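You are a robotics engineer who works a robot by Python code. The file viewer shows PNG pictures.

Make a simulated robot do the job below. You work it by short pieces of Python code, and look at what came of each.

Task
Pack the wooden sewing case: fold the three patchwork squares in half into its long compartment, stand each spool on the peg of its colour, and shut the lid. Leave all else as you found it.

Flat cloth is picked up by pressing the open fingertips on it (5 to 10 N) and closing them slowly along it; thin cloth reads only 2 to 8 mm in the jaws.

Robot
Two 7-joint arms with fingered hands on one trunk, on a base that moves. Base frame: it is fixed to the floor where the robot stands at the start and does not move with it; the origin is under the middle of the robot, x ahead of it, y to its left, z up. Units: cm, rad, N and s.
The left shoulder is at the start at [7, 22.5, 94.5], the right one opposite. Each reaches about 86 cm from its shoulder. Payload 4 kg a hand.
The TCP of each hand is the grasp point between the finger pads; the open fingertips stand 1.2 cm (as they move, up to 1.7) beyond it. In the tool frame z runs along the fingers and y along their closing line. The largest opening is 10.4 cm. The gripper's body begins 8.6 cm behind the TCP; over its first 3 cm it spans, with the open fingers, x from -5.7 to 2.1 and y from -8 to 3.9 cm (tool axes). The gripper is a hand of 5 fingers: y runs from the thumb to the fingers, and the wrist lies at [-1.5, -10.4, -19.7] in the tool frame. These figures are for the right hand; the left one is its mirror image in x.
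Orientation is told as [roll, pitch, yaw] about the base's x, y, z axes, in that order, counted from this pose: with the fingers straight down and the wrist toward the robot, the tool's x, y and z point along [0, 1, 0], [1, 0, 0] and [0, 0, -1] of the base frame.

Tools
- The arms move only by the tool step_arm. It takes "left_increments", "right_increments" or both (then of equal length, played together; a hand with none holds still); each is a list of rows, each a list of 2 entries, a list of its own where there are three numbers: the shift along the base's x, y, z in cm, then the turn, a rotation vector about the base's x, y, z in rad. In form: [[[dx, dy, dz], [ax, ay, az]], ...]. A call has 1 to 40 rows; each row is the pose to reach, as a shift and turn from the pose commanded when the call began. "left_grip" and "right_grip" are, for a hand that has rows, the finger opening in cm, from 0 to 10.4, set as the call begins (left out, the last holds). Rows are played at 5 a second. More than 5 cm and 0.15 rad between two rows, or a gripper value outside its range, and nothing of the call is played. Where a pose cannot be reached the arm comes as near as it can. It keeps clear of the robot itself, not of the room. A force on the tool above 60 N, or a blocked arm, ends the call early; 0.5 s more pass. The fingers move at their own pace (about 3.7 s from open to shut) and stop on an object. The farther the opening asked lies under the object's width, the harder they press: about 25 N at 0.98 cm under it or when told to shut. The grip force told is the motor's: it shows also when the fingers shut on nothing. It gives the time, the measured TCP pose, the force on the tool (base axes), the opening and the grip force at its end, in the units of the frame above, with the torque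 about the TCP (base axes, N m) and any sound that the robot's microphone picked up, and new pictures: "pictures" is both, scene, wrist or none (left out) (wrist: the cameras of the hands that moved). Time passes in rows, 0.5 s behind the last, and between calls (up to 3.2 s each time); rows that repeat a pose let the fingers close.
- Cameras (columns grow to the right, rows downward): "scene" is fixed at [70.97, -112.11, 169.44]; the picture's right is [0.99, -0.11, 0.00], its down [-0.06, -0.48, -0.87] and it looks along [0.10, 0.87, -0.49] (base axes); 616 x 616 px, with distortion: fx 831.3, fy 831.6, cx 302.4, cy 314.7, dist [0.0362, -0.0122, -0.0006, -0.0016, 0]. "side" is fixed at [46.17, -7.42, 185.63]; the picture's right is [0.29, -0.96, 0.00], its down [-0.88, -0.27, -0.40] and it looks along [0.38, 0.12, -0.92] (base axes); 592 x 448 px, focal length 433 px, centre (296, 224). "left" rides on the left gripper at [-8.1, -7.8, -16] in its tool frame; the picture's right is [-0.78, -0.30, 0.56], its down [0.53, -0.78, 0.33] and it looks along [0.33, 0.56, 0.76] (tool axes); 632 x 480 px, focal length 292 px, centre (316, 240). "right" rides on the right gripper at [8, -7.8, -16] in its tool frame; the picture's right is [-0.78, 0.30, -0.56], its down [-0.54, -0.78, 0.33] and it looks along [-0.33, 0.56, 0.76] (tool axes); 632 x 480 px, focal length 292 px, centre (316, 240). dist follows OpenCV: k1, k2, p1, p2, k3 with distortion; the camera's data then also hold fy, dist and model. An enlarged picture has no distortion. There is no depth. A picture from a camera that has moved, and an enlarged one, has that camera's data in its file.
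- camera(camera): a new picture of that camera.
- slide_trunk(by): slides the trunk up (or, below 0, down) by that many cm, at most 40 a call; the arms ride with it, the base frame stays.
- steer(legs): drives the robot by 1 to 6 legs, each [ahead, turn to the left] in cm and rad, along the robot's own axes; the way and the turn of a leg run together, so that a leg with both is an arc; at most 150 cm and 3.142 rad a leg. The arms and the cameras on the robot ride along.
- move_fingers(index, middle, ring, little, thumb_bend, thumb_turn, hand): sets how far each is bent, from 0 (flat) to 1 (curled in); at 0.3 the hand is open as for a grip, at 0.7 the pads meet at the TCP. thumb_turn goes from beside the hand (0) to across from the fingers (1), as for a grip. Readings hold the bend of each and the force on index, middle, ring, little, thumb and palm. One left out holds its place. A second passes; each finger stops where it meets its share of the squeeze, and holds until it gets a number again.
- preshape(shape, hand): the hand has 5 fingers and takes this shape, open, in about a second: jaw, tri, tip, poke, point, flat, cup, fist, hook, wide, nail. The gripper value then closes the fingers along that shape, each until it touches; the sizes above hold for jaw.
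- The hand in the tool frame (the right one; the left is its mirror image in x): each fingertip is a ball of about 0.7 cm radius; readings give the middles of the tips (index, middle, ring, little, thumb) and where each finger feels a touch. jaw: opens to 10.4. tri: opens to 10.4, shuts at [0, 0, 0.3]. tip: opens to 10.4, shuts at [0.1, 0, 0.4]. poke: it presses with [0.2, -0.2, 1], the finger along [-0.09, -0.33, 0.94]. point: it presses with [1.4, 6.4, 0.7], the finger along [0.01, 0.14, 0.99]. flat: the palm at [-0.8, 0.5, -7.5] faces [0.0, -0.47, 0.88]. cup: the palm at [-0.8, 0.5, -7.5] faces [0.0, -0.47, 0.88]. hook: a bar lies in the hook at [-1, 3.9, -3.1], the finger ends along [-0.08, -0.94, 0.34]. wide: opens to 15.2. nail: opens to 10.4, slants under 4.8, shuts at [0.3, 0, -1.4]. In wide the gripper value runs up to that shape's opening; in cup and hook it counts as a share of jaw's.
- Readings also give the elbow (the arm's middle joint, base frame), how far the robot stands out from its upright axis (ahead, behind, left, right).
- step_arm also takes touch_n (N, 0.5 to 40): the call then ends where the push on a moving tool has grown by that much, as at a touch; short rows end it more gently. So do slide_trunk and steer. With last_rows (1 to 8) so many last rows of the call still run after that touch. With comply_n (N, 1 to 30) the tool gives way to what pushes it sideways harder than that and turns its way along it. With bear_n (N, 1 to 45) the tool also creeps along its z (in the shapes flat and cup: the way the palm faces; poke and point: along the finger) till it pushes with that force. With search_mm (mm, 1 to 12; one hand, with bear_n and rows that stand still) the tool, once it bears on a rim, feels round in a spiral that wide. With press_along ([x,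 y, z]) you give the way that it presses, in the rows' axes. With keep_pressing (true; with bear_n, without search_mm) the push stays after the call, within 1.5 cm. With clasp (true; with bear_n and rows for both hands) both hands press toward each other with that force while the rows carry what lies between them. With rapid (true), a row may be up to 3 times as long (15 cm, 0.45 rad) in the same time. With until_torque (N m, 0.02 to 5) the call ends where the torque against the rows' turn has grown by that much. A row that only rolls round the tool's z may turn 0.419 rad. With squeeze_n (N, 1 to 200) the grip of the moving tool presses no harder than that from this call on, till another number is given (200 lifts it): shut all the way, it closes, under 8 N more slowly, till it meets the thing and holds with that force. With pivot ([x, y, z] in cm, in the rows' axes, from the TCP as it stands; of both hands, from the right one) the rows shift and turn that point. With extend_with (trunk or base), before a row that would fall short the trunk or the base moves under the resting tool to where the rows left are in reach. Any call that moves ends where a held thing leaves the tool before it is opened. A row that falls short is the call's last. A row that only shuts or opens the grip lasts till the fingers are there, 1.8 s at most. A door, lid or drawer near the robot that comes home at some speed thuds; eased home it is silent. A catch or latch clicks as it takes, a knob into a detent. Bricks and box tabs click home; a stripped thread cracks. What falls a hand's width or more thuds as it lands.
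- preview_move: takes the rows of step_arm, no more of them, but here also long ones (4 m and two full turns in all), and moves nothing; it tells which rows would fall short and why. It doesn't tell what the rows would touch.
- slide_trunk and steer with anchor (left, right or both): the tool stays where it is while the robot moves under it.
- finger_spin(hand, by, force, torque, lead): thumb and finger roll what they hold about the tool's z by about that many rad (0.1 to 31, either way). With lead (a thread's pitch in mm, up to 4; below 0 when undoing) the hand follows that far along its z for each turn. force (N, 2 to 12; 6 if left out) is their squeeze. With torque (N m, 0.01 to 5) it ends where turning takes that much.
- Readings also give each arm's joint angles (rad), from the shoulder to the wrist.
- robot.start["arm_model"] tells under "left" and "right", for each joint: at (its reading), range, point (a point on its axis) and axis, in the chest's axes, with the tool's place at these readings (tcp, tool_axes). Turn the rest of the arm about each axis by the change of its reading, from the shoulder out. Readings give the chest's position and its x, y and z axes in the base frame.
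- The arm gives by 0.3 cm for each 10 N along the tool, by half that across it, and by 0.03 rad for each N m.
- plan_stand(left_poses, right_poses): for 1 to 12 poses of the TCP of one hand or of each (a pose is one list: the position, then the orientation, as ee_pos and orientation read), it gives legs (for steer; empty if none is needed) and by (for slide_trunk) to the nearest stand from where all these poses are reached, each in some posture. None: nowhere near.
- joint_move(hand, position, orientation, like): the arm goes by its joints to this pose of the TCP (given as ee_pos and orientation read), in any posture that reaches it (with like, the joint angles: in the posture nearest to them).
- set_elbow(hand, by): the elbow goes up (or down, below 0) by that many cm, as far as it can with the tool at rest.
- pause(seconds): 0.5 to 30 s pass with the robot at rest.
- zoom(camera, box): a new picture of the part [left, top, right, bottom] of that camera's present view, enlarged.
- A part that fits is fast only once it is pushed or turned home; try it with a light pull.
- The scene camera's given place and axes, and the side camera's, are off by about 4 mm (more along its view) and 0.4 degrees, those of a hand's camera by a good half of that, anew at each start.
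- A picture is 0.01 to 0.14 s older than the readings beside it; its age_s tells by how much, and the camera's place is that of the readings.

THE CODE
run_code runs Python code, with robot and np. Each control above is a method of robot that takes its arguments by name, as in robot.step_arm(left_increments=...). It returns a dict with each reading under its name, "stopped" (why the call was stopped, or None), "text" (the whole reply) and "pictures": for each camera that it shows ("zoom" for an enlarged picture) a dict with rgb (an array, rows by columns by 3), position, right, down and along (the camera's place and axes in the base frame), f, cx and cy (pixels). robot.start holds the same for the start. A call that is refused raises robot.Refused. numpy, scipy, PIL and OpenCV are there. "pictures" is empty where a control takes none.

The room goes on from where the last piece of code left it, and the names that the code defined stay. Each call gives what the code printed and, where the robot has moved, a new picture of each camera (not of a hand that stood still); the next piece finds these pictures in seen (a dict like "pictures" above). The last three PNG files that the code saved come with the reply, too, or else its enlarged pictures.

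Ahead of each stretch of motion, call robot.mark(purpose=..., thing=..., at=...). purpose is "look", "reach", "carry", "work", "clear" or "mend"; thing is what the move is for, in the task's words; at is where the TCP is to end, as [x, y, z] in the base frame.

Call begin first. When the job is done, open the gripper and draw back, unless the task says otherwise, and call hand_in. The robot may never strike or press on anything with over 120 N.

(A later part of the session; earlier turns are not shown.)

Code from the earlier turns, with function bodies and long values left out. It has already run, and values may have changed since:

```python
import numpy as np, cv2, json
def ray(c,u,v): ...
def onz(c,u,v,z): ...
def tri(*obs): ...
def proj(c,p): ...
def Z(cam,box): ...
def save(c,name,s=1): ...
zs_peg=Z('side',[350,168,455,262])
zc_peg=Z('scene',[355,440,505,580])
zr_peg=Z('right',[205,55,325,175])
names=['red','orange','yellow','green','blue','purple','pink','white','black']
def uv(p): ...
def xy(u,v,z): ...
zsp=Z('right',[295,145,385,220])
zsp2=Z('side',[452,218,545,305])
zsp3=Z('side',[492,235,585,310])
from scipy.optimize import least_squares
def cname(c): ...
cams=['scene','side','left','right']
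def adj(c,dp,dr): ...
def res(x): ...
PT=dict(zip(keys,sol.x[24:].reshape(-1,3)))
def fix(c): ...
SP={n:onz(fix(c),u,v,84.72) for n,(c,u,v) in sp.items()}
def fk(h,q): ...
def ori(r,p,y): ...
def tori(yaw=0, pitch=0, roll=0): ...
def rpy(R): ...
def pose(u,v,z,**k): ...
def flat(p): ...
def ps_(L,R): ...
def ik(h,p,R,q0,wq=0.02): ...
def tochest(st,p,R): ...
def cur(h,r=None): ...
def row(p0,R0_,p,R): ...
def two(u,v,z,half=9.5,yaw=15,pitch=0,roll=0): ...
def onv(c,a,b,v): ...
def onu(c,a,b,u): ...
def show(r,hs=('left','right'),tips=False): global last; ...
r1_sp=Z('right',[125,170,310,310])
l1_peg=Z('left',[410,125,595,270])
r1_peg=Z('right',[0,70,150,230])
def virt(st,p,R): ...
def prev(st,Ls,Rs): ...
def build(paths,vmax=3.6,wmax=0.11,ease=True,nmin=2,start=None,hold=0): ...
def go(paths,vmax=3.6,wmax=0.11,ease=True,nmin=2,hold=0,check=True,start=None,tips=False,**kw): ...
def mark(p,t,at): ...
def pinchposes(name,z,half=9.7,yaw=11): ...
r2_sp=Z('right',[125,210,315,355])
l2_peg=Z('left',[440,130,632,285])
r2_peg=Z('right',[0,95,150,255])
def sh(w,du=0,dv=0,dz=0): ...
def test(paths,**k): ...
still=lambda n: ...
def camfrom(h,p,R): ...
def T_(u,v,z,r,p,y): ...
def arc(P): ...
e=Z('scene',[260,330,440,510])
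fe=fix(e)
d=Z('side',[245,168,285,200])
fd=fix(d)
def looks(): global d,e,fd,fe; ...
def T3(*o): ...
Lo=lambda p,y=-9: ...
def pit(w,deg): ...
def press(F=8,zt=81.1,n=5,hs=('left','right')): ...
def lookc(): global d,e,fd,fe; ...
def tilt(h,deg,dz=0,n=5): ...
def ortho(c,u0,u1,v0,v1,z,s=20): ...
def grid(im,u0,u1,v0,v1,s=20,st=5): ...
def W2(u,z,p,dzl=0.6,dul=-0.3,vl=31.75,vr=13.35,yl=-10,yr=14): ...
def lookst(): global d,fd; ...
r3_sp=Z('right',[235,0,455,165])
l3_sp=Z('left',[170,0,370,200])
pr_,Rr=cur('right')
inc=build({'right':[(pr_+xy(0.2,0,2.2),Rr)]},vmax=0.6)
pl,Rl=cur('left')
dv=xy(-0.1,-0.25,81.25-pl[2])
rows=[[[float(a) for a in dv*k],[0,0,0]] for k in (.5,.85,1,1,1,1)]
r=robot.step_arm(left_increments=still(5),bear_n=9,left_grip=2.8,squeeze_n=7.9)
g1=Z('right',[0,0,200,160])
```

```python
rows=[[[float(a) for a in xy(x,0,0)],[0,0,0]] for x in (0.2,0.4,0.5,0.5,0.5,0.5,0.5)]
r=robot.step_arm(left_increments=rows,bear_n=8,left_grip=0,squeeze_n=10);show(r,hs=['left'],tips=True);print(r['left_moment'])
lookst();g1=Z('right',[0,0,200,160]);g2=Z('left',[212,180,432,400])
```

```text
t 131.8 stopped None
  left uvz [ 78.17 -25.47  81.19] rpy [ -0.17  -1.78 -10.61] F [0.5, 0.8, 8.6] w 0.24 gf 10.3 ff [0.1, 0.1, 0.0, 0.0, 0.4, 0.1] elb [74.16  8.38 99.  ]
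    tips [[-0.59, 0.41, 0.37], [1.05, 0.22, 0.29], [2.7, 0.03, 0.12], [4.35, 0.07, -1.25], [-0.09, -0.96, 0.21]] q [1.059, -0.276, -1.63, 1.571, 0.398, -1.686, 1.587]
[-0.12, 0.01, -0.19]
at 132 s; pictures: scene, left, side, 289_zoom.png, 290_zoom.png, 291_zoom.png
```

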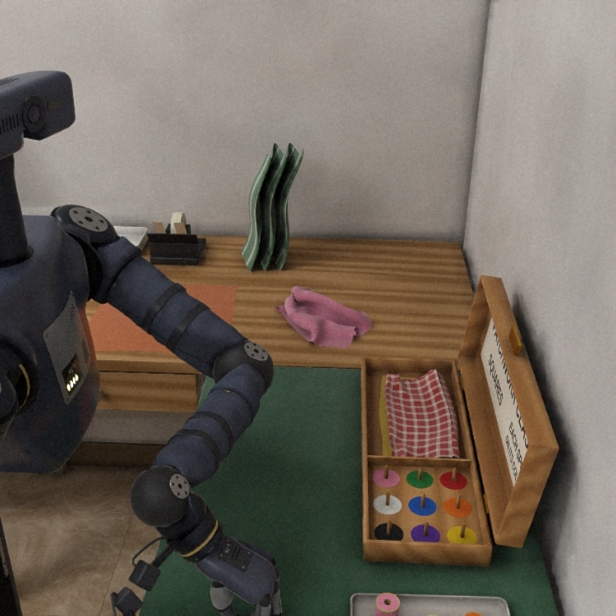

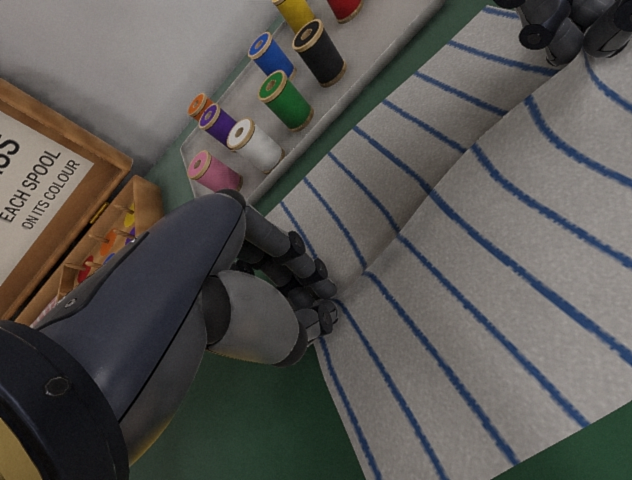

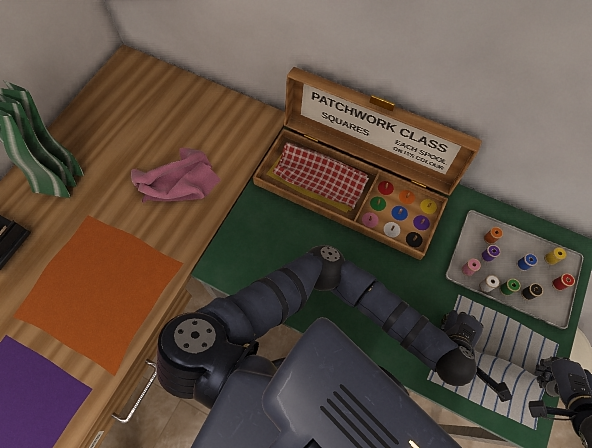

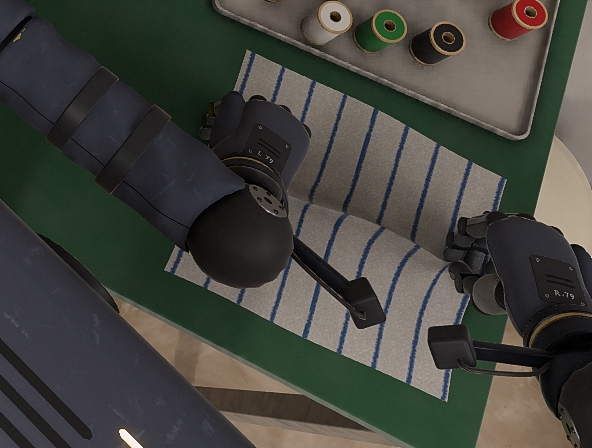

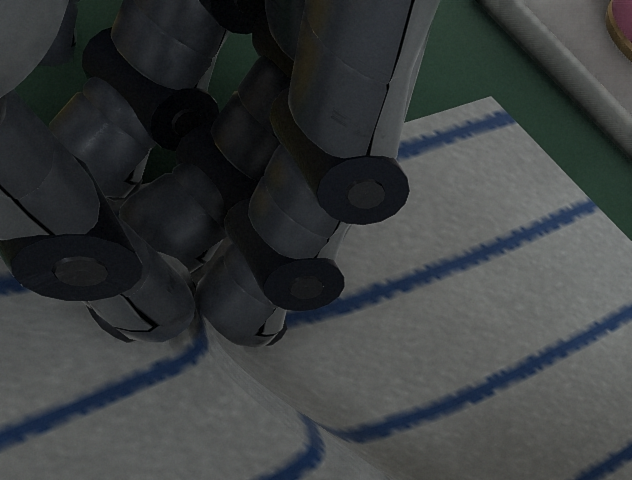

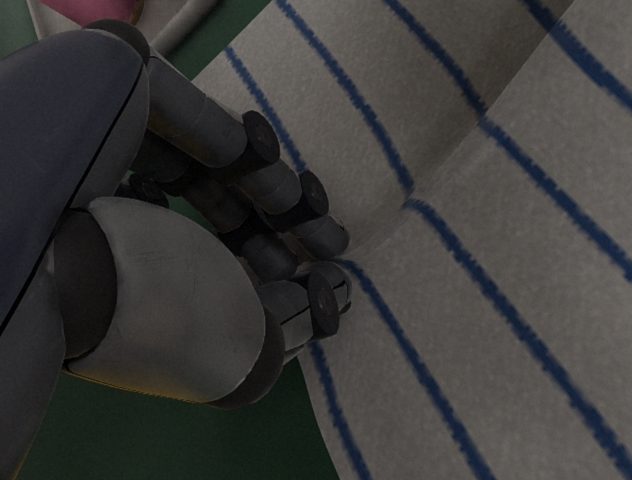

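```python
mark('carry','striped patchwork square',xy(78.5,-44.2,87))
pl,Rl=cur('left');pr_,Rr=cur('right')
r=go({'left':[(pl+xy(0,0,2.1),Rl),(pl+xy(0.6,0,5.8),Rl)],'right':[(pr_+xy(0.1,0,0.2),Rr),(pr_+xy(0.7,0,3.7),Rr)]},vmax=0.9,tips=True)
lookst()
```

```text
t 134.4 stopped None
  left uvz [ 78.72 -25.37  86.61] rpy [  0.11  -1.72 -10.61] F [-1.2, -0.3, 1.4] w 0.24 gf 9.9 ff [0.0, 0.0, 0.0, 0.1, 0.1, 0.0] elb [ 75.55   8.01 102.2 ]
    tips [[-0.68, 0.4, 0.4], [1.18, 0.21, 0.2], [2.7, 0.03, 0.12], [4.35, 0.07, -1.25], [-0.06, -0.9, 0.12]] q [1.168, -0.288, -1.553, 1.62, 0.504, -1.761, 1.569]
  right uvz [ 78.55 -44.23  86.97] rpy [-0.4  -1.6  11.91] F [0.3, 0.5, -0.1] w 0.7 gf 10.3 ff [0.0, 0.0, 0.0, 0.0, 0.0, 0.1] elb [ 41.08 -58.   117.8 ]
    tips [[0.63, 0.9, 0.37], [-1.09, 0.75, 0.24], [-2.75, 0.41, 0.08], [-4.39, 0.68, -1.21], [0.2, -0.37, -0.03]] q [1.08, 1.843, -1.466, 2.241, 1.164, -0.56, 0.405]
at 134 s; pictures: scene, right, left, side, 295_zoom.png
```

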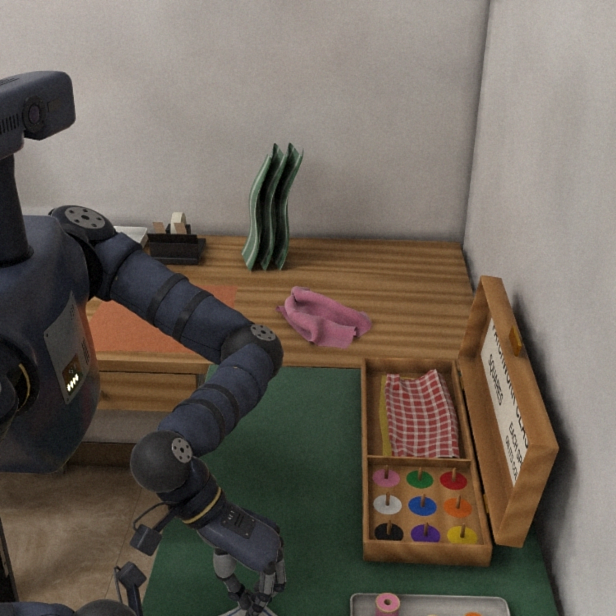

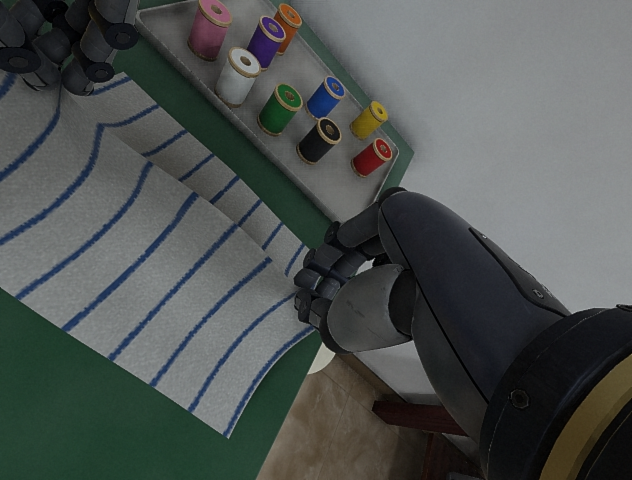

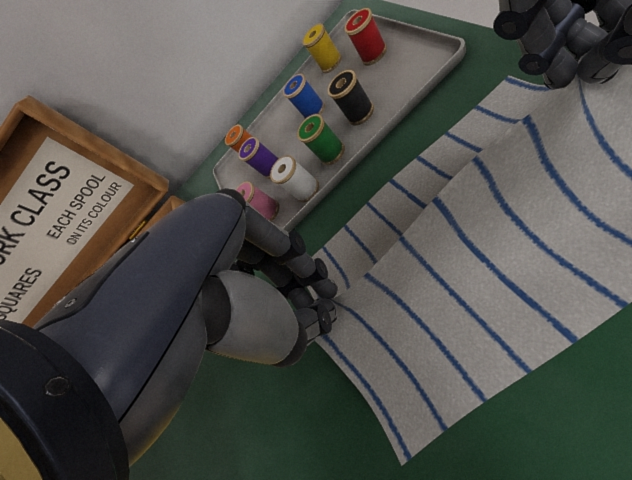

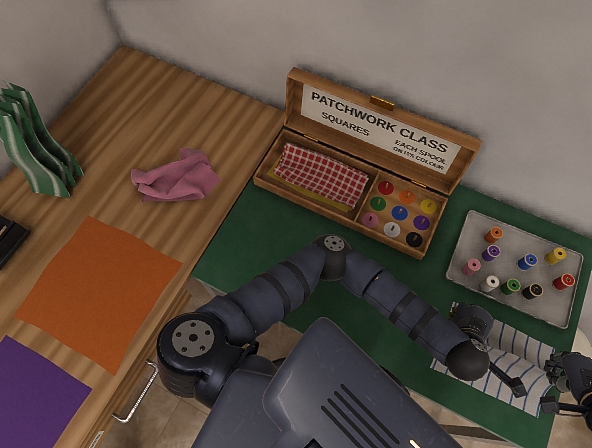

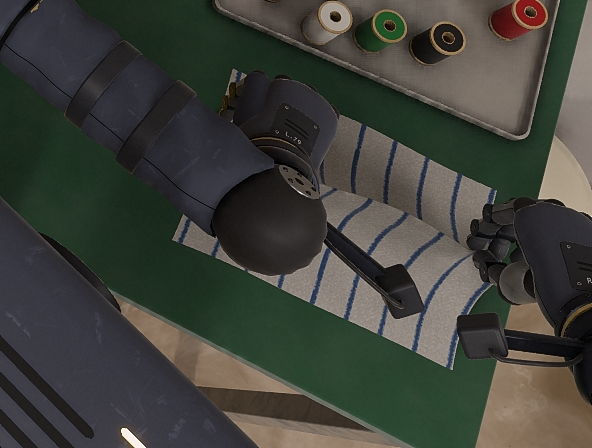

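```python
print([uv(onz(fd,*p,80)) for p in [(233,68),(496,191),(452,369),(173,240)]])
looks();save(e,'e0.png');save(d,'d0.png')
mark('carry','striped patchwork square',xy(94,13.6,98.8))
pl,Rl=cur('left');pr_,Rr=cur('right')
W=[(81,-34.8,94.5),(85,-25,98.5),(87,0,99),(90,19,99),(94,23.0,98.8)]
r=go({'left':[(xy(u+.1,v+9.45,z-.3),Rl) for u,v,z in W],'right':[(xy(u,v-9.45,z),Rr) for u,v,z in W]},vmax=3.0,tips=True)
looks();save(e,'e.png')
```

```text
[array([ 86.8 , -21.92,  80.  ]), array([ 86.83, -46.92,  80.  ]), array([ 70.32, -47.16,  80.  ]), array([ 69.43, -22.22,  80.  ])]
t 140.5 stopped None
  left uvz [94.1  32.44 98.53] rpy [  0.11  -1.72 -10.61] F [0.0, -0.4, 1.1] w 0.24 gf 10.5 ff [0.1, 0.1, 0.1, 0.1, 0.0, 0.0] elb [ 56.59  50.9  114.6 ]
    tips [[-0.68, 0.4, 0.4], [1.18, 0.21, 0.2], [2.7, 0.03, 0.12], [4.35, 0.07, -1.25], [-0.06, -0.9, 0.12]] q [1.546, 1.333, -1.438, 1.908, 1.326, -1.054, 0.445]
  right uvz [94.02 13.55 98.78] rpy [-0.52 -1.6  11.91] F [1.8, -1.1, -1.0] w 0.7 gf 9.9 ff [0.0, 0.0, 0.1, 0.0, 0.0, 0.0] elb [ 79.75 -20.7  114.9 ]
    tips [[0.63, 0.9, 0.37], [-1.09, 0.75, 0.24], [-2.75, 0.41, 0.08], [-4.39, 0.68, -1.21], [0.2, -0.37, -0.03]] q [1.573, -0.091, -1.461, 1.419, 0.906, -1.499, 1.288]
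at 141 s; pictures: scene, right, left, side, e0.png, d0.png, e.png
```

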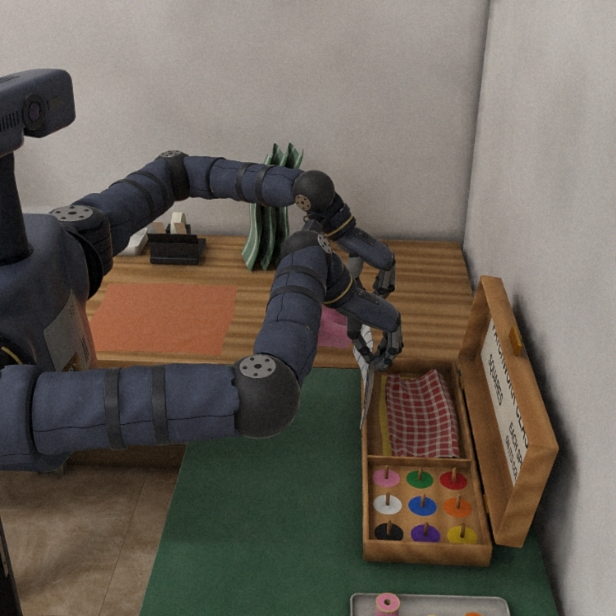

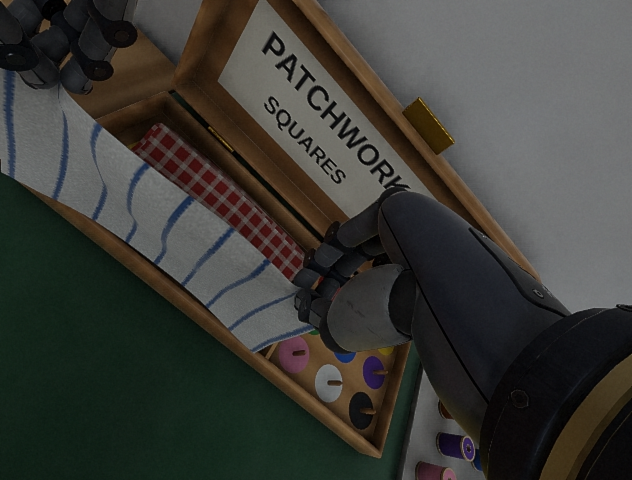

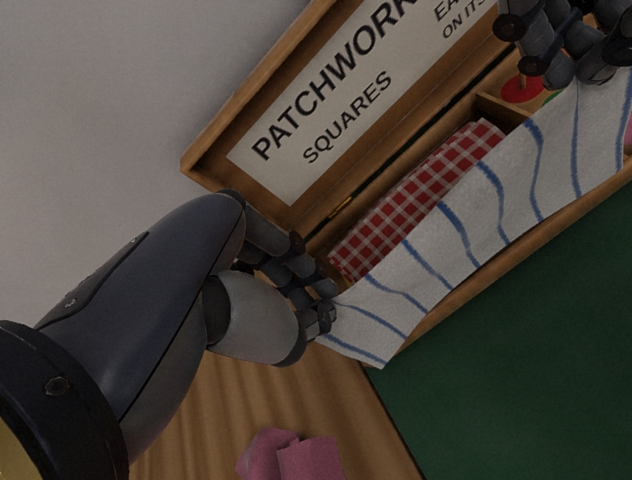

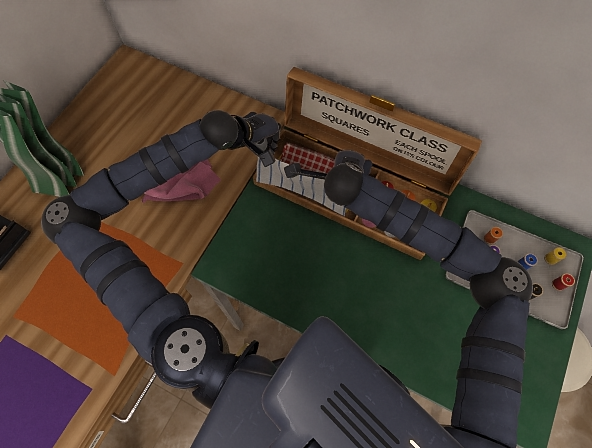

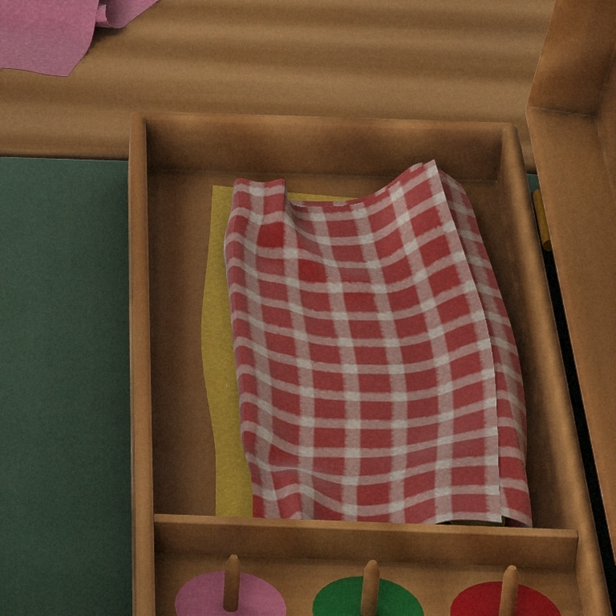

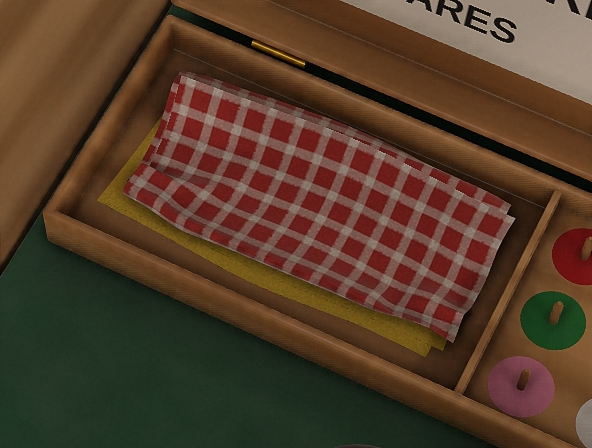

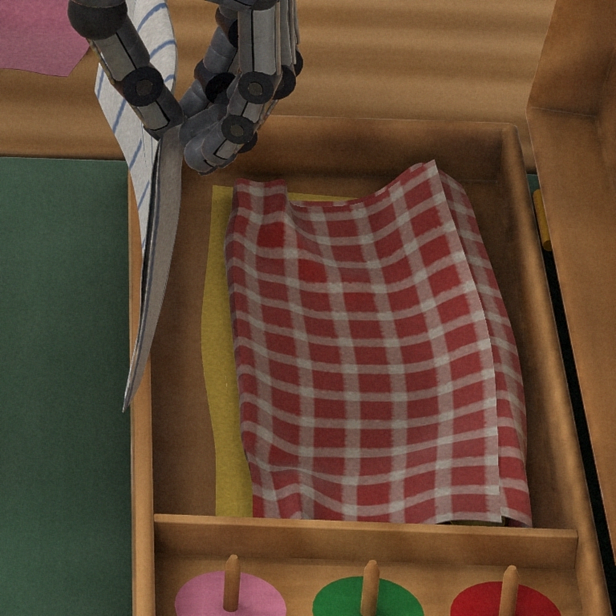

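```python
print('R',T3((fe,123,412),(seen['right'],252,352)))
g2=Z('left',[300,290,420,390]);g1=Z('right',[170,260,330,380]);d2=Z('side',[240,150,300,200]);fd2=fix(d2)
print('L',T3((seen['left'],383,369),(fix(seen['side']),256,181)),[uv(onz(seen['left'],383,369,z)) for z in (85,86,87)])
```

```text
R (array([92.5 , 10.83, 86.67]), [0.07, 0.07])
L (array([90.98, 35.46, 87.34]), [0.04, 0.04]) [array([91.54, 36.31, 85.  ]), array([91.3 , 35.97, 86.  ]), array([91.07, 35.62, 87.  ])]
at 141 s; pictures: 304_zoom.png, 305_zoom.png, 306_zoom.png
```

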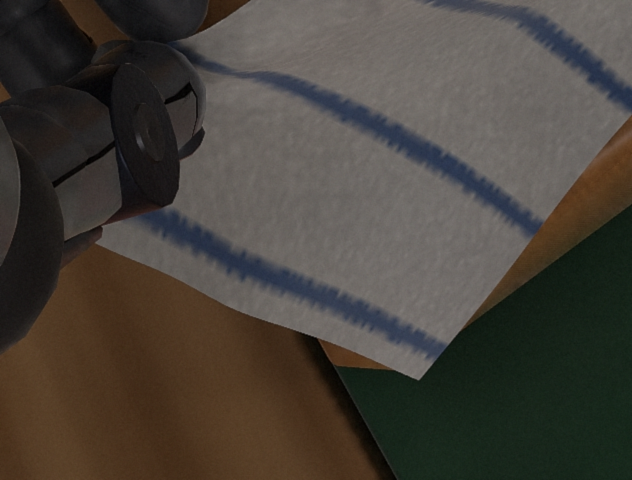

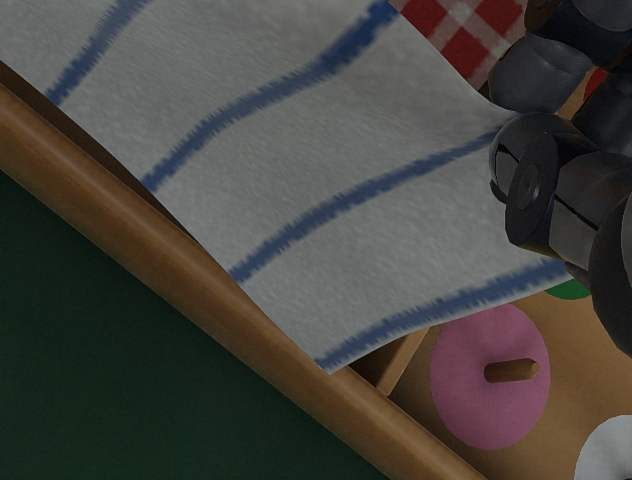

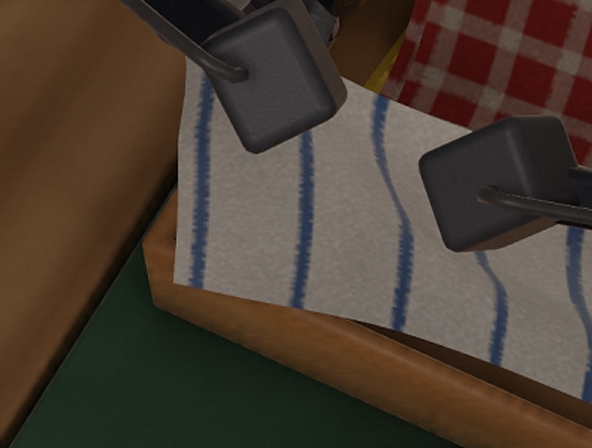

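```python
mark('work','striped patchwork square',xy(103.2,13.5,88.6))
Lw=[(97.0,96.8),(97.7,93.3),(100.4,91.2),(103.3,88.5)];Rw=[(96.0,97.0),(96.5,93.4),(99.8,91.3),(103.2,88.6)]
r=go({'left':[(xy(u,32.35,z),tori(yaw=-10.5,pitch=2)) for u,z in Lw],'right':[(xy(u,13.5,z),tori(yaw=12,pitch=3)) for u,z in Rw]},vmax=1.3)
looks()
```

```text
t 144.3 stopped None
  left uvz [103.27  32.35  88.48] rpy [  0.17  -2.01 -10.61] F [-1.6, -1.3, 0.8] w 0.24 gf 10.0 ff [0.1, 0.0, 0.1, 0.1, 0.0, 0.0] elb [ 64.    47.41 111.3 ]
  right uvz [103.15  13.51  88.63] rpy [ 0.   -2.92 12.02] F [0.6, 1.0, -2.2] w 0.7 gf 10.4 ff [0.0, 0.0, 0.0, 0.0, 0.1, 0.1] elb [ 78.92 -18.3  109.9 ]
at 144 s; pictures: scene, right, left, side, 309_zoom.png, 310_zoom.png
```

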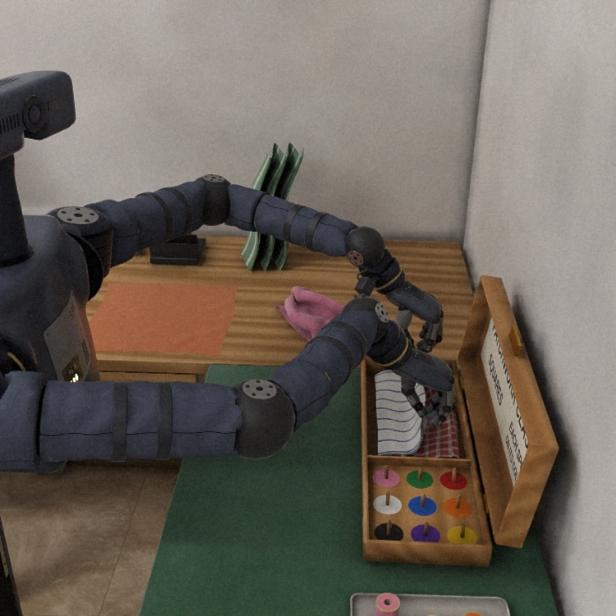

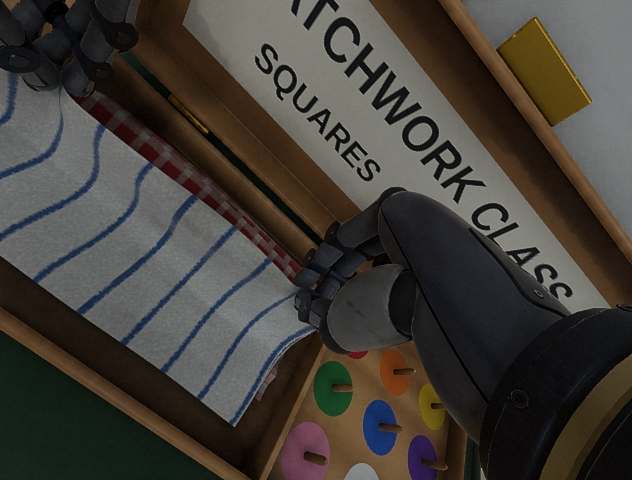

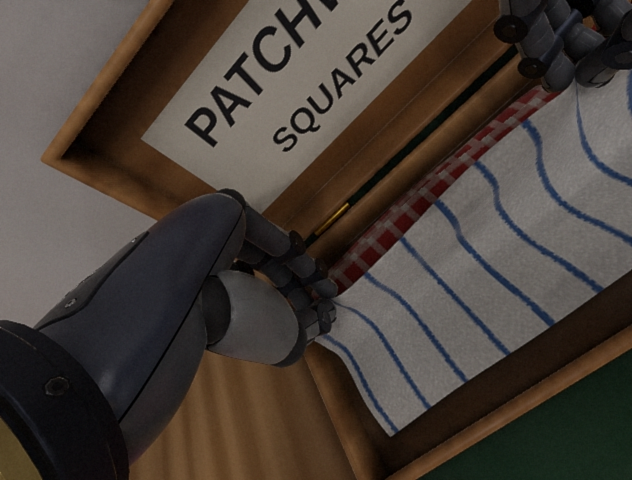

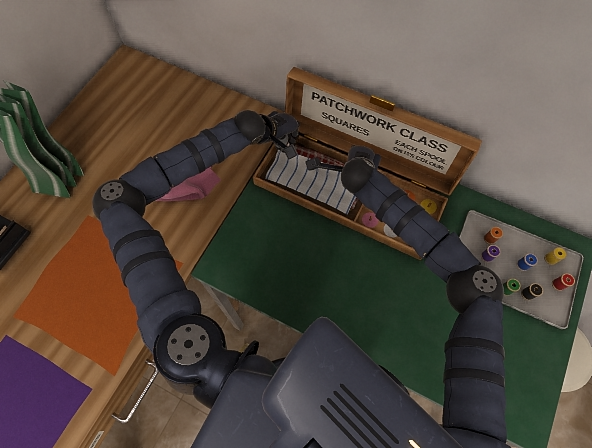

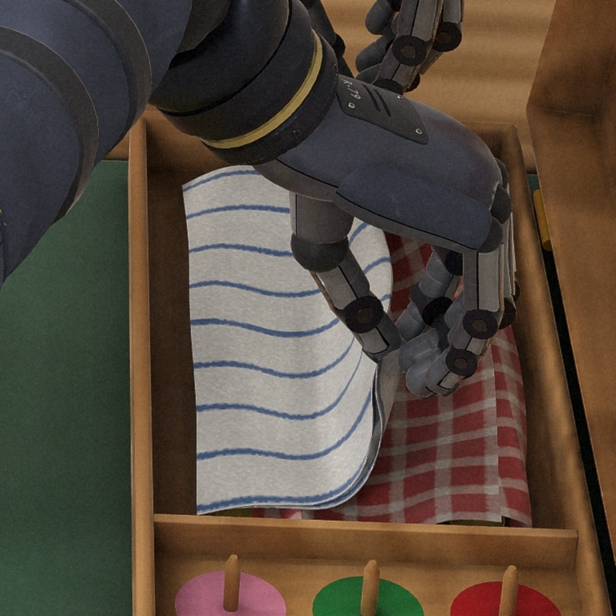

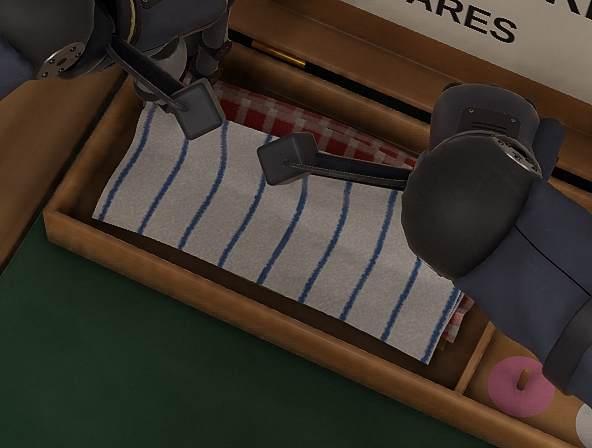

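```python
mark('work','striped patchwork square',xy(106.6,13.5,83.8))
Lw=[(105.4,86.0),(106.6,83.7)];Rw=[(105.4,86.0),(106.6,83.8)]
r=go({'left':[(xy(u,32.35,z),tori(yaw=-10.5,pitch=0)) for u,z in Lw],'right':[(xy(u,13.5,z),tori(yaw=12,pitch=2)) for u,z in Rw]},vmax=1.1)
looks();save(e,'e0.png')
mark('clear','striped patchwork square',xy(101,11,91))
pl,Rl=cur('left');pr_,Rr=cur('right')
inc=build({'left':[(pl+xy(0.5,0,1.5),Rl),(pl+xy(0,0,4.5),Rl),(xy(101,33,91.5),Rl)],'right':[(pr_+xy(0.5,0,1.5),Rr),(pr_+xy(0,0,4.5),Rr),(xy(101,10,91.5),Rr)]},vmax=2.0)
inc={k:still(3)+v for k,v in inc.items()}
r=robot.step_arm(**inc,left_grip=2.4,right_grip=2.4);show(r)
looks();save(e,'e.png');save(d,'d.png')
```

```text
t 146.5 stopped None
  left uvz [106.65  32.34  83.68] rpy [ -0.17   0.   -10.27] F [-0.9, 2.2, 2.4] w 0.24 gf 9.9 ff [0.0, 0.0, 0.1, 0.1, 0.1, 0.0] elb [ 67.52  44.67 109.6 ]
  right uvz [106.61  13.5   83.83] rpy [ 0.   -2.29 12.02] F [-0.7, 0.6, -0.6] w 0.7 gf 10.4 ff [0.1, 0.1, 0.1, 0.0, 0.0, 0.0] elb [ 77.53 -14.99 107.5 ]
t 150.2 stopped None
  left uvz [101.    33.03  91.55] rpy [ -0.17  -0.11 -10.27] F [0.1, -0.7, 2.1] w 2.27 gf 0.1 ff [0.0, 0.0, 0.0, 0.1, 0.0, 0.1] elb [ 62.4   48.45 112.39]
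  right uvz [101.    10.02  91.49] rpy [ 0.11 -1.89 11.91] F [1.9, 0.3, -1.2] w 2.31 gf 0.1 ff [0.0, 0.0, 0.0, 0.1, 0.0, 0.0] elb [ 79.85 -23.01 111.7 ]
at 150 s; pictures: scene, right, left, side, e0.png, e.png, d.png
```

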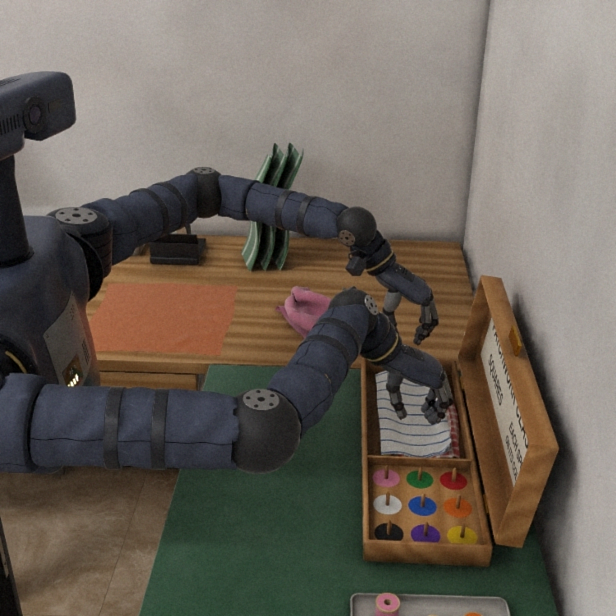

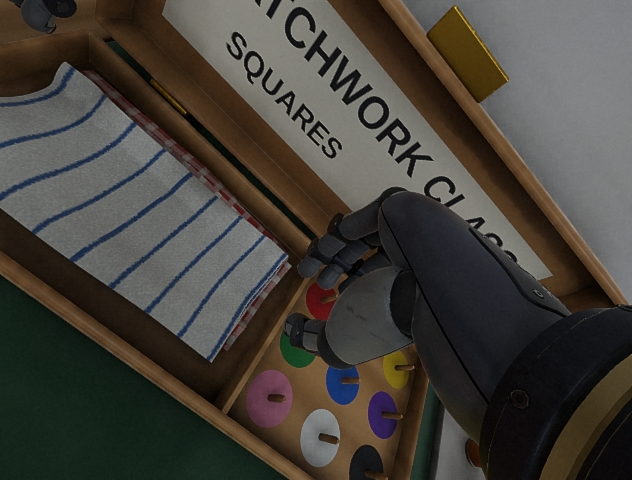

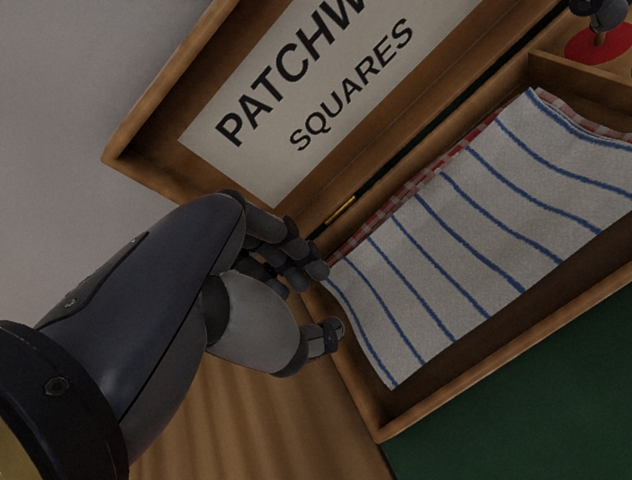

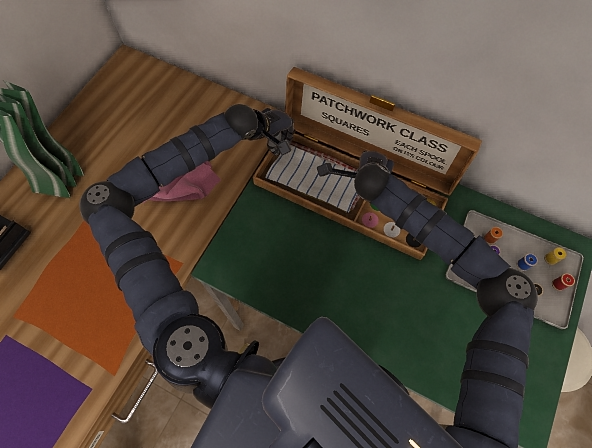

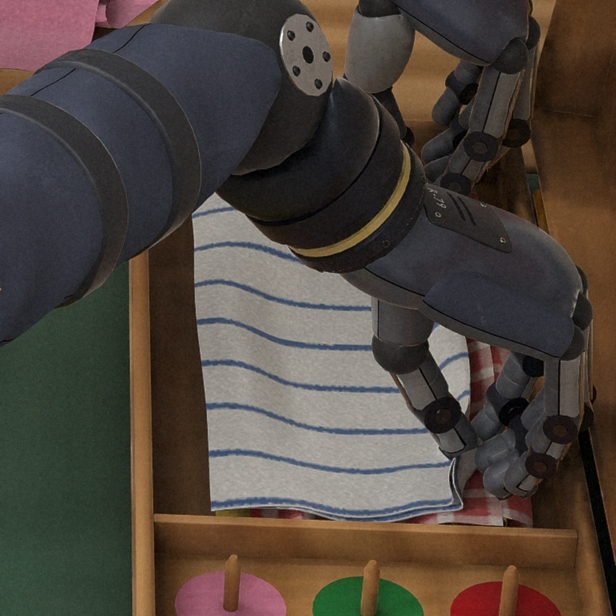

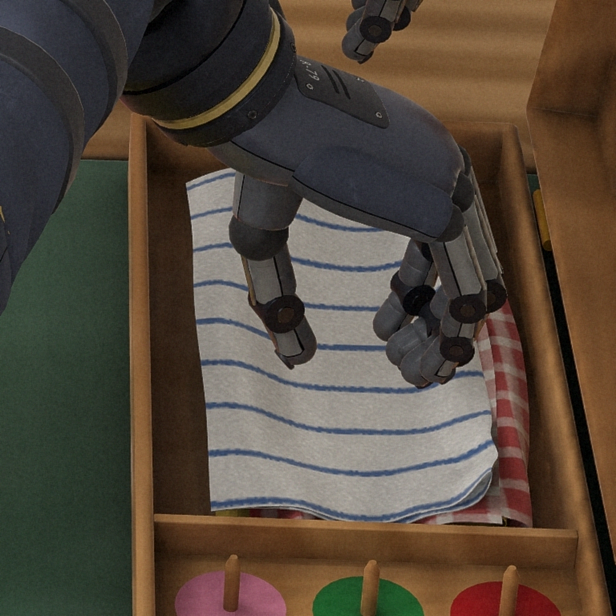

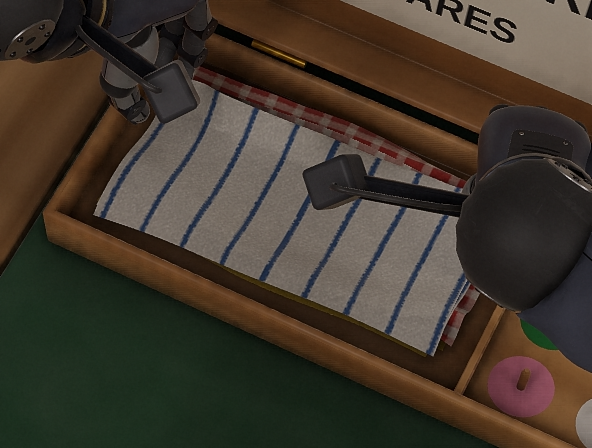

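```python
from scipy.ndimage import map_coordinates, gaussian_filter
def projN(c,P):
    q=P-c['position'];w=q@c['along']
    return np.stack([c['cx']+c['f']*(q@c['right'])/w,c['cy']+c.get('fy',c['f'])*(q@c['down'])/w],-1)
def circ(c,ctr,r,win=0.35,n=72,it=3,fixr=False):
    """fit a horizontal circle near ctr; returns centre, radius, inlier share, rms"""
    im=gaussian_filter(c['rgb'].astype(float),(0.8,0.8,0));H,W_=im.shape[:2];ctr=np.array(ctr,float)
    a=np.linspace(0,2*np.pi,n,endpoint=False);D=np.stack([np.cos(a),np.sin(a),0*a],1)
    for k in range(it):
        w=win if k==0 else max(0.1,win/3)
        rr=np.linspace(r-w,r+w,61)
        P=ctr+D[:,None,:]*rr[None,:,None];px=projN(c,P)-0.5
        ok=(px[...,0].min(1)>1)&(px[...,1].min(1)>1)&(px[...,0].max(1)<W_-2)&(px[...,1].max(1)<H-2)
        S=np.stack([map_coordinates(im[...,j],[px[...,1],px[...,0]],order=1,mode='nearest') for j in range(3)],-1)
        G=np.linalg.norm(np.gradient(S,axis=1),axis=-1);j=G.argmax(1)
        pts=P[np.arange(n),j][ok][:,:2]
        if len(pts)<15: return None
        best=None;rng=np.random.default_rng(0)
        for _ in range(150):
            t=pts[rng.choice(len(pts),3,replace=False)]
            try: s=np.linalg.solve(np.c_[2*t,np.ones(3)],(t**2).sum(1))
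            except: continue
            R_=np.sqrt(s[2]+s[0]**2+s[1]**2)
            if abs(R_-r)>0.12*r: continue
            m=abs(np.linalg.norm(pts-s[:2],axis=1)-R_)<0.035
            if best is None or m.sum()>best.sum(): best=m
        if best is None or best.sum()<10: return None
        t=pts[best];s=np.linalg.lstsq(np.c_[2*t,np.ones(len(t))],(t**2).sum(1),rcond=None)[0]
        ctr[:2]=s[:2];rn=np.sqrt(s[2]+s[0]**2+s[1]**2)
        if not fixr: r=rn
    return ctr,rn,best.sum()/n
r4_peg=Z('right',[230,265,440,480]);l4_peg=Z('left',[540,0,632,90])
PEGV={'zs':fix(zs_peg),'zc':fix(zc_peg),'zr':zr_peg,'r1':r1_peg,'l1':l1_peg,'r2':r2_peg,'l2':l2_peg,'r4':r4_peg}
FP={}
for k,c in PEGV.items():
    out=[]
    for n in names:
        f_=circ(c,PT['pb_'+n],2.15,win=0.55)
        if f_ and f_[2]>0.55: FP[k,n]=proj(c,f_[0]);out.append('%s(%.2f,%.2f r%.2f q%.1f)'%(n[:3],*(uv(f_[0])-uv(PT['pb_'+n]))[:2],f_[1],f_[2]))
    print(k,' '.join(out))
```

```text
zs red(-0.02,-0.03 r2.15 q1.0) ora(-0.01,-0.04 r2.15 q1.0) yel(-0.01,-0.04 r2.15 q1.0) gre(-0.01,-0.01 r2.15 q1.0) blu(-0.02,-0.02 r2.15 q1.0) pur(-0.01,-0.04 r2.15 q1.0) pin(-0.01,-0.02 r2.15 q0.9) whi(-0.00,-0.02 r2.16 q1.0) bla(-0.03,-0.03 r2.15 q1.0)
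zc red(-0.01,-0.04 r2.15 q0.9) ora(-0.00,-0.05 r2.16 q0.9) yel(-0.00,-0.02 r2.15 q0.8) gre(0.00,-0.01 r2.15 q0.9) blu(-0.01,-0.02 r2.15 q1.0) pur(0.01,-0.04 r2.16 q0.8) pin(0.01,0.01 r2.15 q0.9) whi(0.02,0.01 r2.16 q1.0) bla(-0.00,-0.00 r2.15 q0.8)
zr red(-0.06,-0.26 r2.14 q0.7) ora(-0.05,-0.26 r2.15 q0.8) yel(0.00,-0.24 r2.17 q0.8) gre(-0.05,-0.24 r2.14 q0.8) blu(-0.06,-0.24 r2.15 q0.8) pur(-0.01,-0.24 r2.15 q0.8) pin(-0.04,-0.25 r2.15 q0.6) whi(-0.03,-0.24 r2.16 q0.7) bla(-0.04,-0.23 r2.15 q0.6)
r1 ora(-0.25,-0.27 r2.15 q0.9) yel(-0.22,-0.23 r2.15 q1.0) blu(-0.24,-0.25 r2.14 q0.6) pur(-0.21,-0.25 r2.15 q1.0) bla(-0.22,-0.23 r2.14 q1.0)
l1 red(-0.03,0.25 r2.16 q1.0) ora(-0.07,0.23 r2.17 q1.0) yel(-0.10,0.21 r2.16 q1.0) gre(-0.06,0.30 r2.16 q1.0) blu(-0.11,0.27 r2.16 q1.0) pur(-0.13,0.24 r2.16 q1.0) pin(-0.09,0.31 r2.17 q1.0) whi(-0.11,0.29 r2.16 q1.0) bla(-0.17,0.28 r2.15 q1.0)
r2 ora(-0.21,-0.28 r2.15 q1.0) yel(-0.20,-0.25 r2.15 q1.0) blu(-0.22,-0.25 r2.15 q0.6) pur(-0.19,-0.26 r2.15 q1.0) bla(-0.20,-0.25 r2.14 q0.9)
l2 red(-0.14,0.23 r2.16 q1.0) ora(-0.17,0.19 r2.16 q1.0) yel(-0.21,0.17 r2.16 q1.0) gre(-0.17,0.27 r2.16 q1.0) blu(-0.22,0.24 r2.16 q1.0) pur(-0.24,0.20 r2.16 q1.0) pin(-0.20,0.28 r2.17 q1.0) whi(-0.23,0.26 r2.17 q1.0) bla(-0.28,0.25 r2.16 q0.7)
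r4 yel(-0.07,-0.38 r2.16 q0.7) gre(-0.10,-0.31 r2.15 q0.6) blu(-0.10,-0.32 r2.16 q0.8) pur(-0.09,-0.35 r2.16 q0.9) pin(-0.10,-0.32 r2.15 q1.0) whi(-0.09,-0.32 r2.16 q1.0) bla(-0.12,-0.34 r2.16 q0.6)
at 150 s; pictures: 320_zoom.png, 321_zoom.png
```

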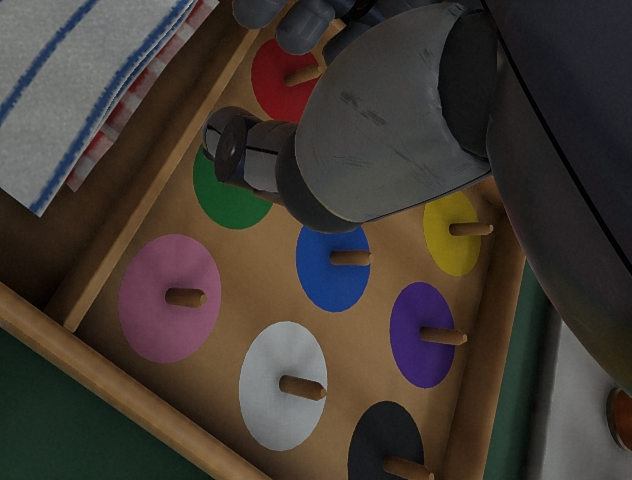

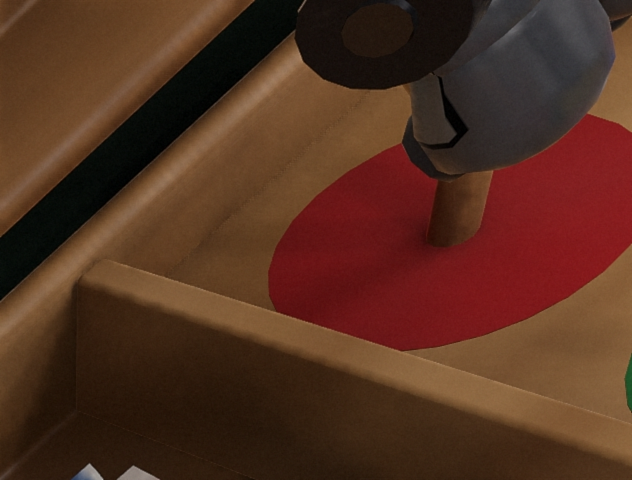

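```python
SPV={'zs2':fix(zsp2),'zs3':fix(zsp3),'zr0':zsp,'r1s':r1_sp,'r2s':r2_sp,'r3s':r3_sp,'l3s':l3_sp}
FS={}
for k,c in SPV.items():
    out=[]
    for n in names:
        off=xy(-0.1,-0.25,0) if k[0]=='r' or k=='zr0' else (xy(-0.1,0.25,0) if k[0]=='l' else 0)
        best=None
        for win in (0.12,0.2,0.3):
            f_=circ(c,SP[n]+off,1.32,win=win)
            if f_ and (best is None or f_[2]>best[2]): best=f_
        f_=best
        if f_ and f_[2]>0.55: FS[k,n]=proj(c,f_[0]);out.append('%s(%.2f,%.2f r%.2f q%.1f)'%(n[:3],*(uv(f_[0])-uv(SP[n]))[:2],f_[1],f_[2]))
    print(k,' '.join(out))
```

```text
zs2 ora(0.00,0.00 r1.35 q1.0) gre(-0.00,0.01 r1.35 q1.0) blu(-0.00,-0.00 r1.35 q1.0) pur(0.00,-0.03 r1.35 q1.0) pin(0.00,0.00 r1.35 q1.0) whi(0.01,0.01 r1.35 q1.0) bla(0.01,-0.01 r1.35 q1.0)
zs3 red(-0.02,0.00 r1.35 q1.0) yel(-0.00,-0.03 r1.35 q1.0) gre(-0.01,0.01 r1.35 q1.0) blu(-0.01,0.00 r1.35 q1.0) pur(0.00,-0.03 r1.35 q0.8) whi(0.01,0.02 r1.35 q0.7) bla(0.02,-0.01 r1.35 q1.0)
zr0 ora(0.05,-0.21 r1.35 q0.9) pur(0.03,-0.24 r1.36 q0.9) pin(0.01,-0.19 r1.36 q1.0)
r1s red(-0.19,-0.10 r1.34 q1.0) ora(-0.20,-0.14 r1.34 q1.0) yel(-0.08,-0.10 r1.45 q0.6) gre(-0.18,-0.11 r1.34 q1.0) blu(-0.19,-0.11 r1.34 q1.0) pur(-0.19,-0.17 r1.34 q1.0) pin(-0.06,-0.14 r1.45 q0.7) whi(-0.16,-0.12 r1.35 q1.0) bla(-0.15,-0.12 r1.34 q1.0)
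r2s red(-0.18,-0.17 r1.34 q1.0) ora(-0.18,-0.17 r1.34 q1.0) yel(-0.17,-0.21 r1.35 q0.9) gre(-0.17,-0.16 r1.35 q1.0) blu(-0.17,-0.17 r1.34 q1.0) pur(-0.18,-0.20 r1.35 q1.0) pin(-0.17,-0.17 r1.35 q1.0) whi(-0.16,-0.16 r1.35 q1.0) bla(-0.14,-0.18 r1.35 q1.0)
r3s red(-0.12,-0.04 r1.35 q0.7) yel(-0.05,-0.08 r1.36 q0.7) gre(-0.13,-0.05 r1.36 q1.0) blu(-0.13,-0.05 r1.35 q0.7) bla(-0.08,-0.05 r1.35 q0.9)
l3s whi(-0.35,0.30 r1.45 q0.6)
at 150 s; pictures: none, as the robot has not moved
```

```python
FS={}
for k,c in SPV.items():
    for n in names:
        off=xy(-0.15,-0.15,0) if k[0]=='r' or k=='zr0' else (xy(-0.2,0.25,0) if k[0]=='l' else 0)
        best=None
        for win in (0.08,0.12,0.2):
            f_=circ(c,SP[n]+off,1.35,win=win)
            if f_ and abs(f_[1]-1.35)<0.025 and (best is None or f_[2]>best[2]): best=f_
        if best and best[2]>0.5: FS[k,n]=proj(c,best[0])
print(sorted(FS))
RAW={'zs':(zs_peg,'side'),'zc':(zc_peg,'scene'),'zr':(zr_peg,'right'),'r1':(r1_peg,'right'),'l1':(l1_peg,'left'),'r2':(r2_peg,'right'),'l2':(l2_peg,'left'),'r4':(r4_peg,'right'),
     'zs2':(zsp2,'side'),'zs3':(zsp3,'side'),'zr0':(zsp,'right'),'r1s':(r1_sp,'right'),'r2s':(r2_sp,'right'),'r3s':(r3_sp,'right'),'l3s':(l3_sp,'left')}
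STAND={'zr':0,'zr0':0,'r1':1,'l1':1,'r1s':1}
def mount(c,m):
    A=np.array([c['right'],c['down'],c['along']]).T
    return adj(c,A@m[:3],A@m[3:])
def unpack(x):
    M=dict(zip(cams,x[:24].reshape(4,6)));st=x[24:30].reshape(2,3)
    PG={n:np.r_[x[30+2*i:32+2*i],x[66]] for i,n in enumerate(names)}
    SQ={n:np.r_[x[48+2*i:50+2*i],x[67]] for i,n in enumerate(names)}
    return M,st,PG,SQ
def res2(x):
    M,st,PG,SQ=unpack(x);r=[];C={}
    for k,(c,nm) in RAW.items():
        c=mount(c,M[nm])
        if k in STAND: s=st[STAND[k]];c=adj(c,np.r_[s[:2],0],np.r_[0,0,s[2]])
        C[k]=c
    for F,P in((FP,PG),(FS,SQ)):
        for (k,n),px in F.items():
            c=C[k];dist=(P[n]-c['position'])@c['along']
            r+=list((proj(c,P[n])-px)*dist/c['f']/0.035)
    for nm,(sp_,sr) in zip(cams,[(.3,.005),(.3,.005),(.15,.003),(.15,.003)]): r+=list(M[nm][:3]/sp_)+list(M[nm][3:]/sr)
    r+=list((st/[.1,.1,.001]).ravel())
    return np.array(r)
x0=np.r_[np.zeros(30),np.ravel([PT['pb_'+n][:2] for n in names]),np.ravel([SP[n][:2] for n in names]),81.92,84.72]
sol=least_squares(res2,x0,loss='soft_l1');M,st_,PG,SQ=unpack(sol.x)
print('rms',np.sqrt(np.mean(sol.fun**2)),st_)
for k in M: print(k,M[k][:3],np.degrees(M[k][3:]))
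for n in names: print(n,'peg',uv(PG[n]),'spool',uv(SQ[n]))
```

```text
[('r1s', 'black'), ('r1s', 'blue'), ('r1s', 'green'), ('r1s', 'orange'), ('r1s', 'pink'), ('r1s', 'purple'), ('r1s', 'red'), ('r1s', 'white'), ('r1s', 'yellow'), ('r2s', 'black'), ('r2s', 'blue'), ('r2s', 'green'), ('r2s', 'orange'), ('r2s', 'pink'), ('r2s', 'purple'), ('r2s', 'red'), ('r2s', 'white'), ('r2s', 'yellow'), ('r3s', 'black'), ('r3s', 'blue'), ('r3s', 'green'), ('r3s', 'red'), ('r3s', 'yellow'), ('zr0', 'orange'), ('zr0', 'pink'), ('zr0', 'purple'), ('zs2', 'black'), ('zs2', 'blue'), ('zs2', 'green'), ('zs2', 'orange'), ('zs2', 'pink'), ('zs2', 'purple'), ('zs2', 'white'), ('zs3', 'black'), ('zs3', 'blue'), ('zs3', 'green'), ('zs3', 'purple'), ('zs3', 'red'), ('zs3', 'white'), ('zs3', 'yellow')]
rms 0.324904063854832 [[-0.02  0.03 -0.  ]
 [-0.02 -0.02 -0.  ]]
scene [-0.08  0.   -0.01] [-0.25  0.15  0.05]
side [-0.07 -0.03  0.21] [ 0.15 -0.26 -0.  ]
left [ 0.24 -0.16  0.11] [-0.03  0.16 -0.3 ]
right [ 0.03 -0.16 -0.15] [-0.01 -0.12  0.12]
red peg [107.3    4.85  82.18] spool [102.36 -43.65  84.92]
orange peg [107.29  -1.26  82.18] spool [106.57 -24.9   84.92]
yellow peg [107.28  -7.36  82.18] spool [108.18 -40.33  84.92]
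green peg [101.99   4.86  82.18] spool [ 95.21 -32.43  84.92]
blue peg [101.99  -1.24  82.18] spool [103.39 -34.43  84.92]
purple peg [101.98  -7.34  82.18] spool [101.49 -25.69  84.92]
pink peg [96.7   4.86 82.18] spool [ 95.84 -22.46  84.92]
white peg [96.69 -1.23 82.18] spool [ 93.78 -27.73  84.92]
black peg [96.67 -7.33 82.18] spool [ 96.51 -37.51  84.92]
at 150 s; pictures: none, as the robot has not moved
```

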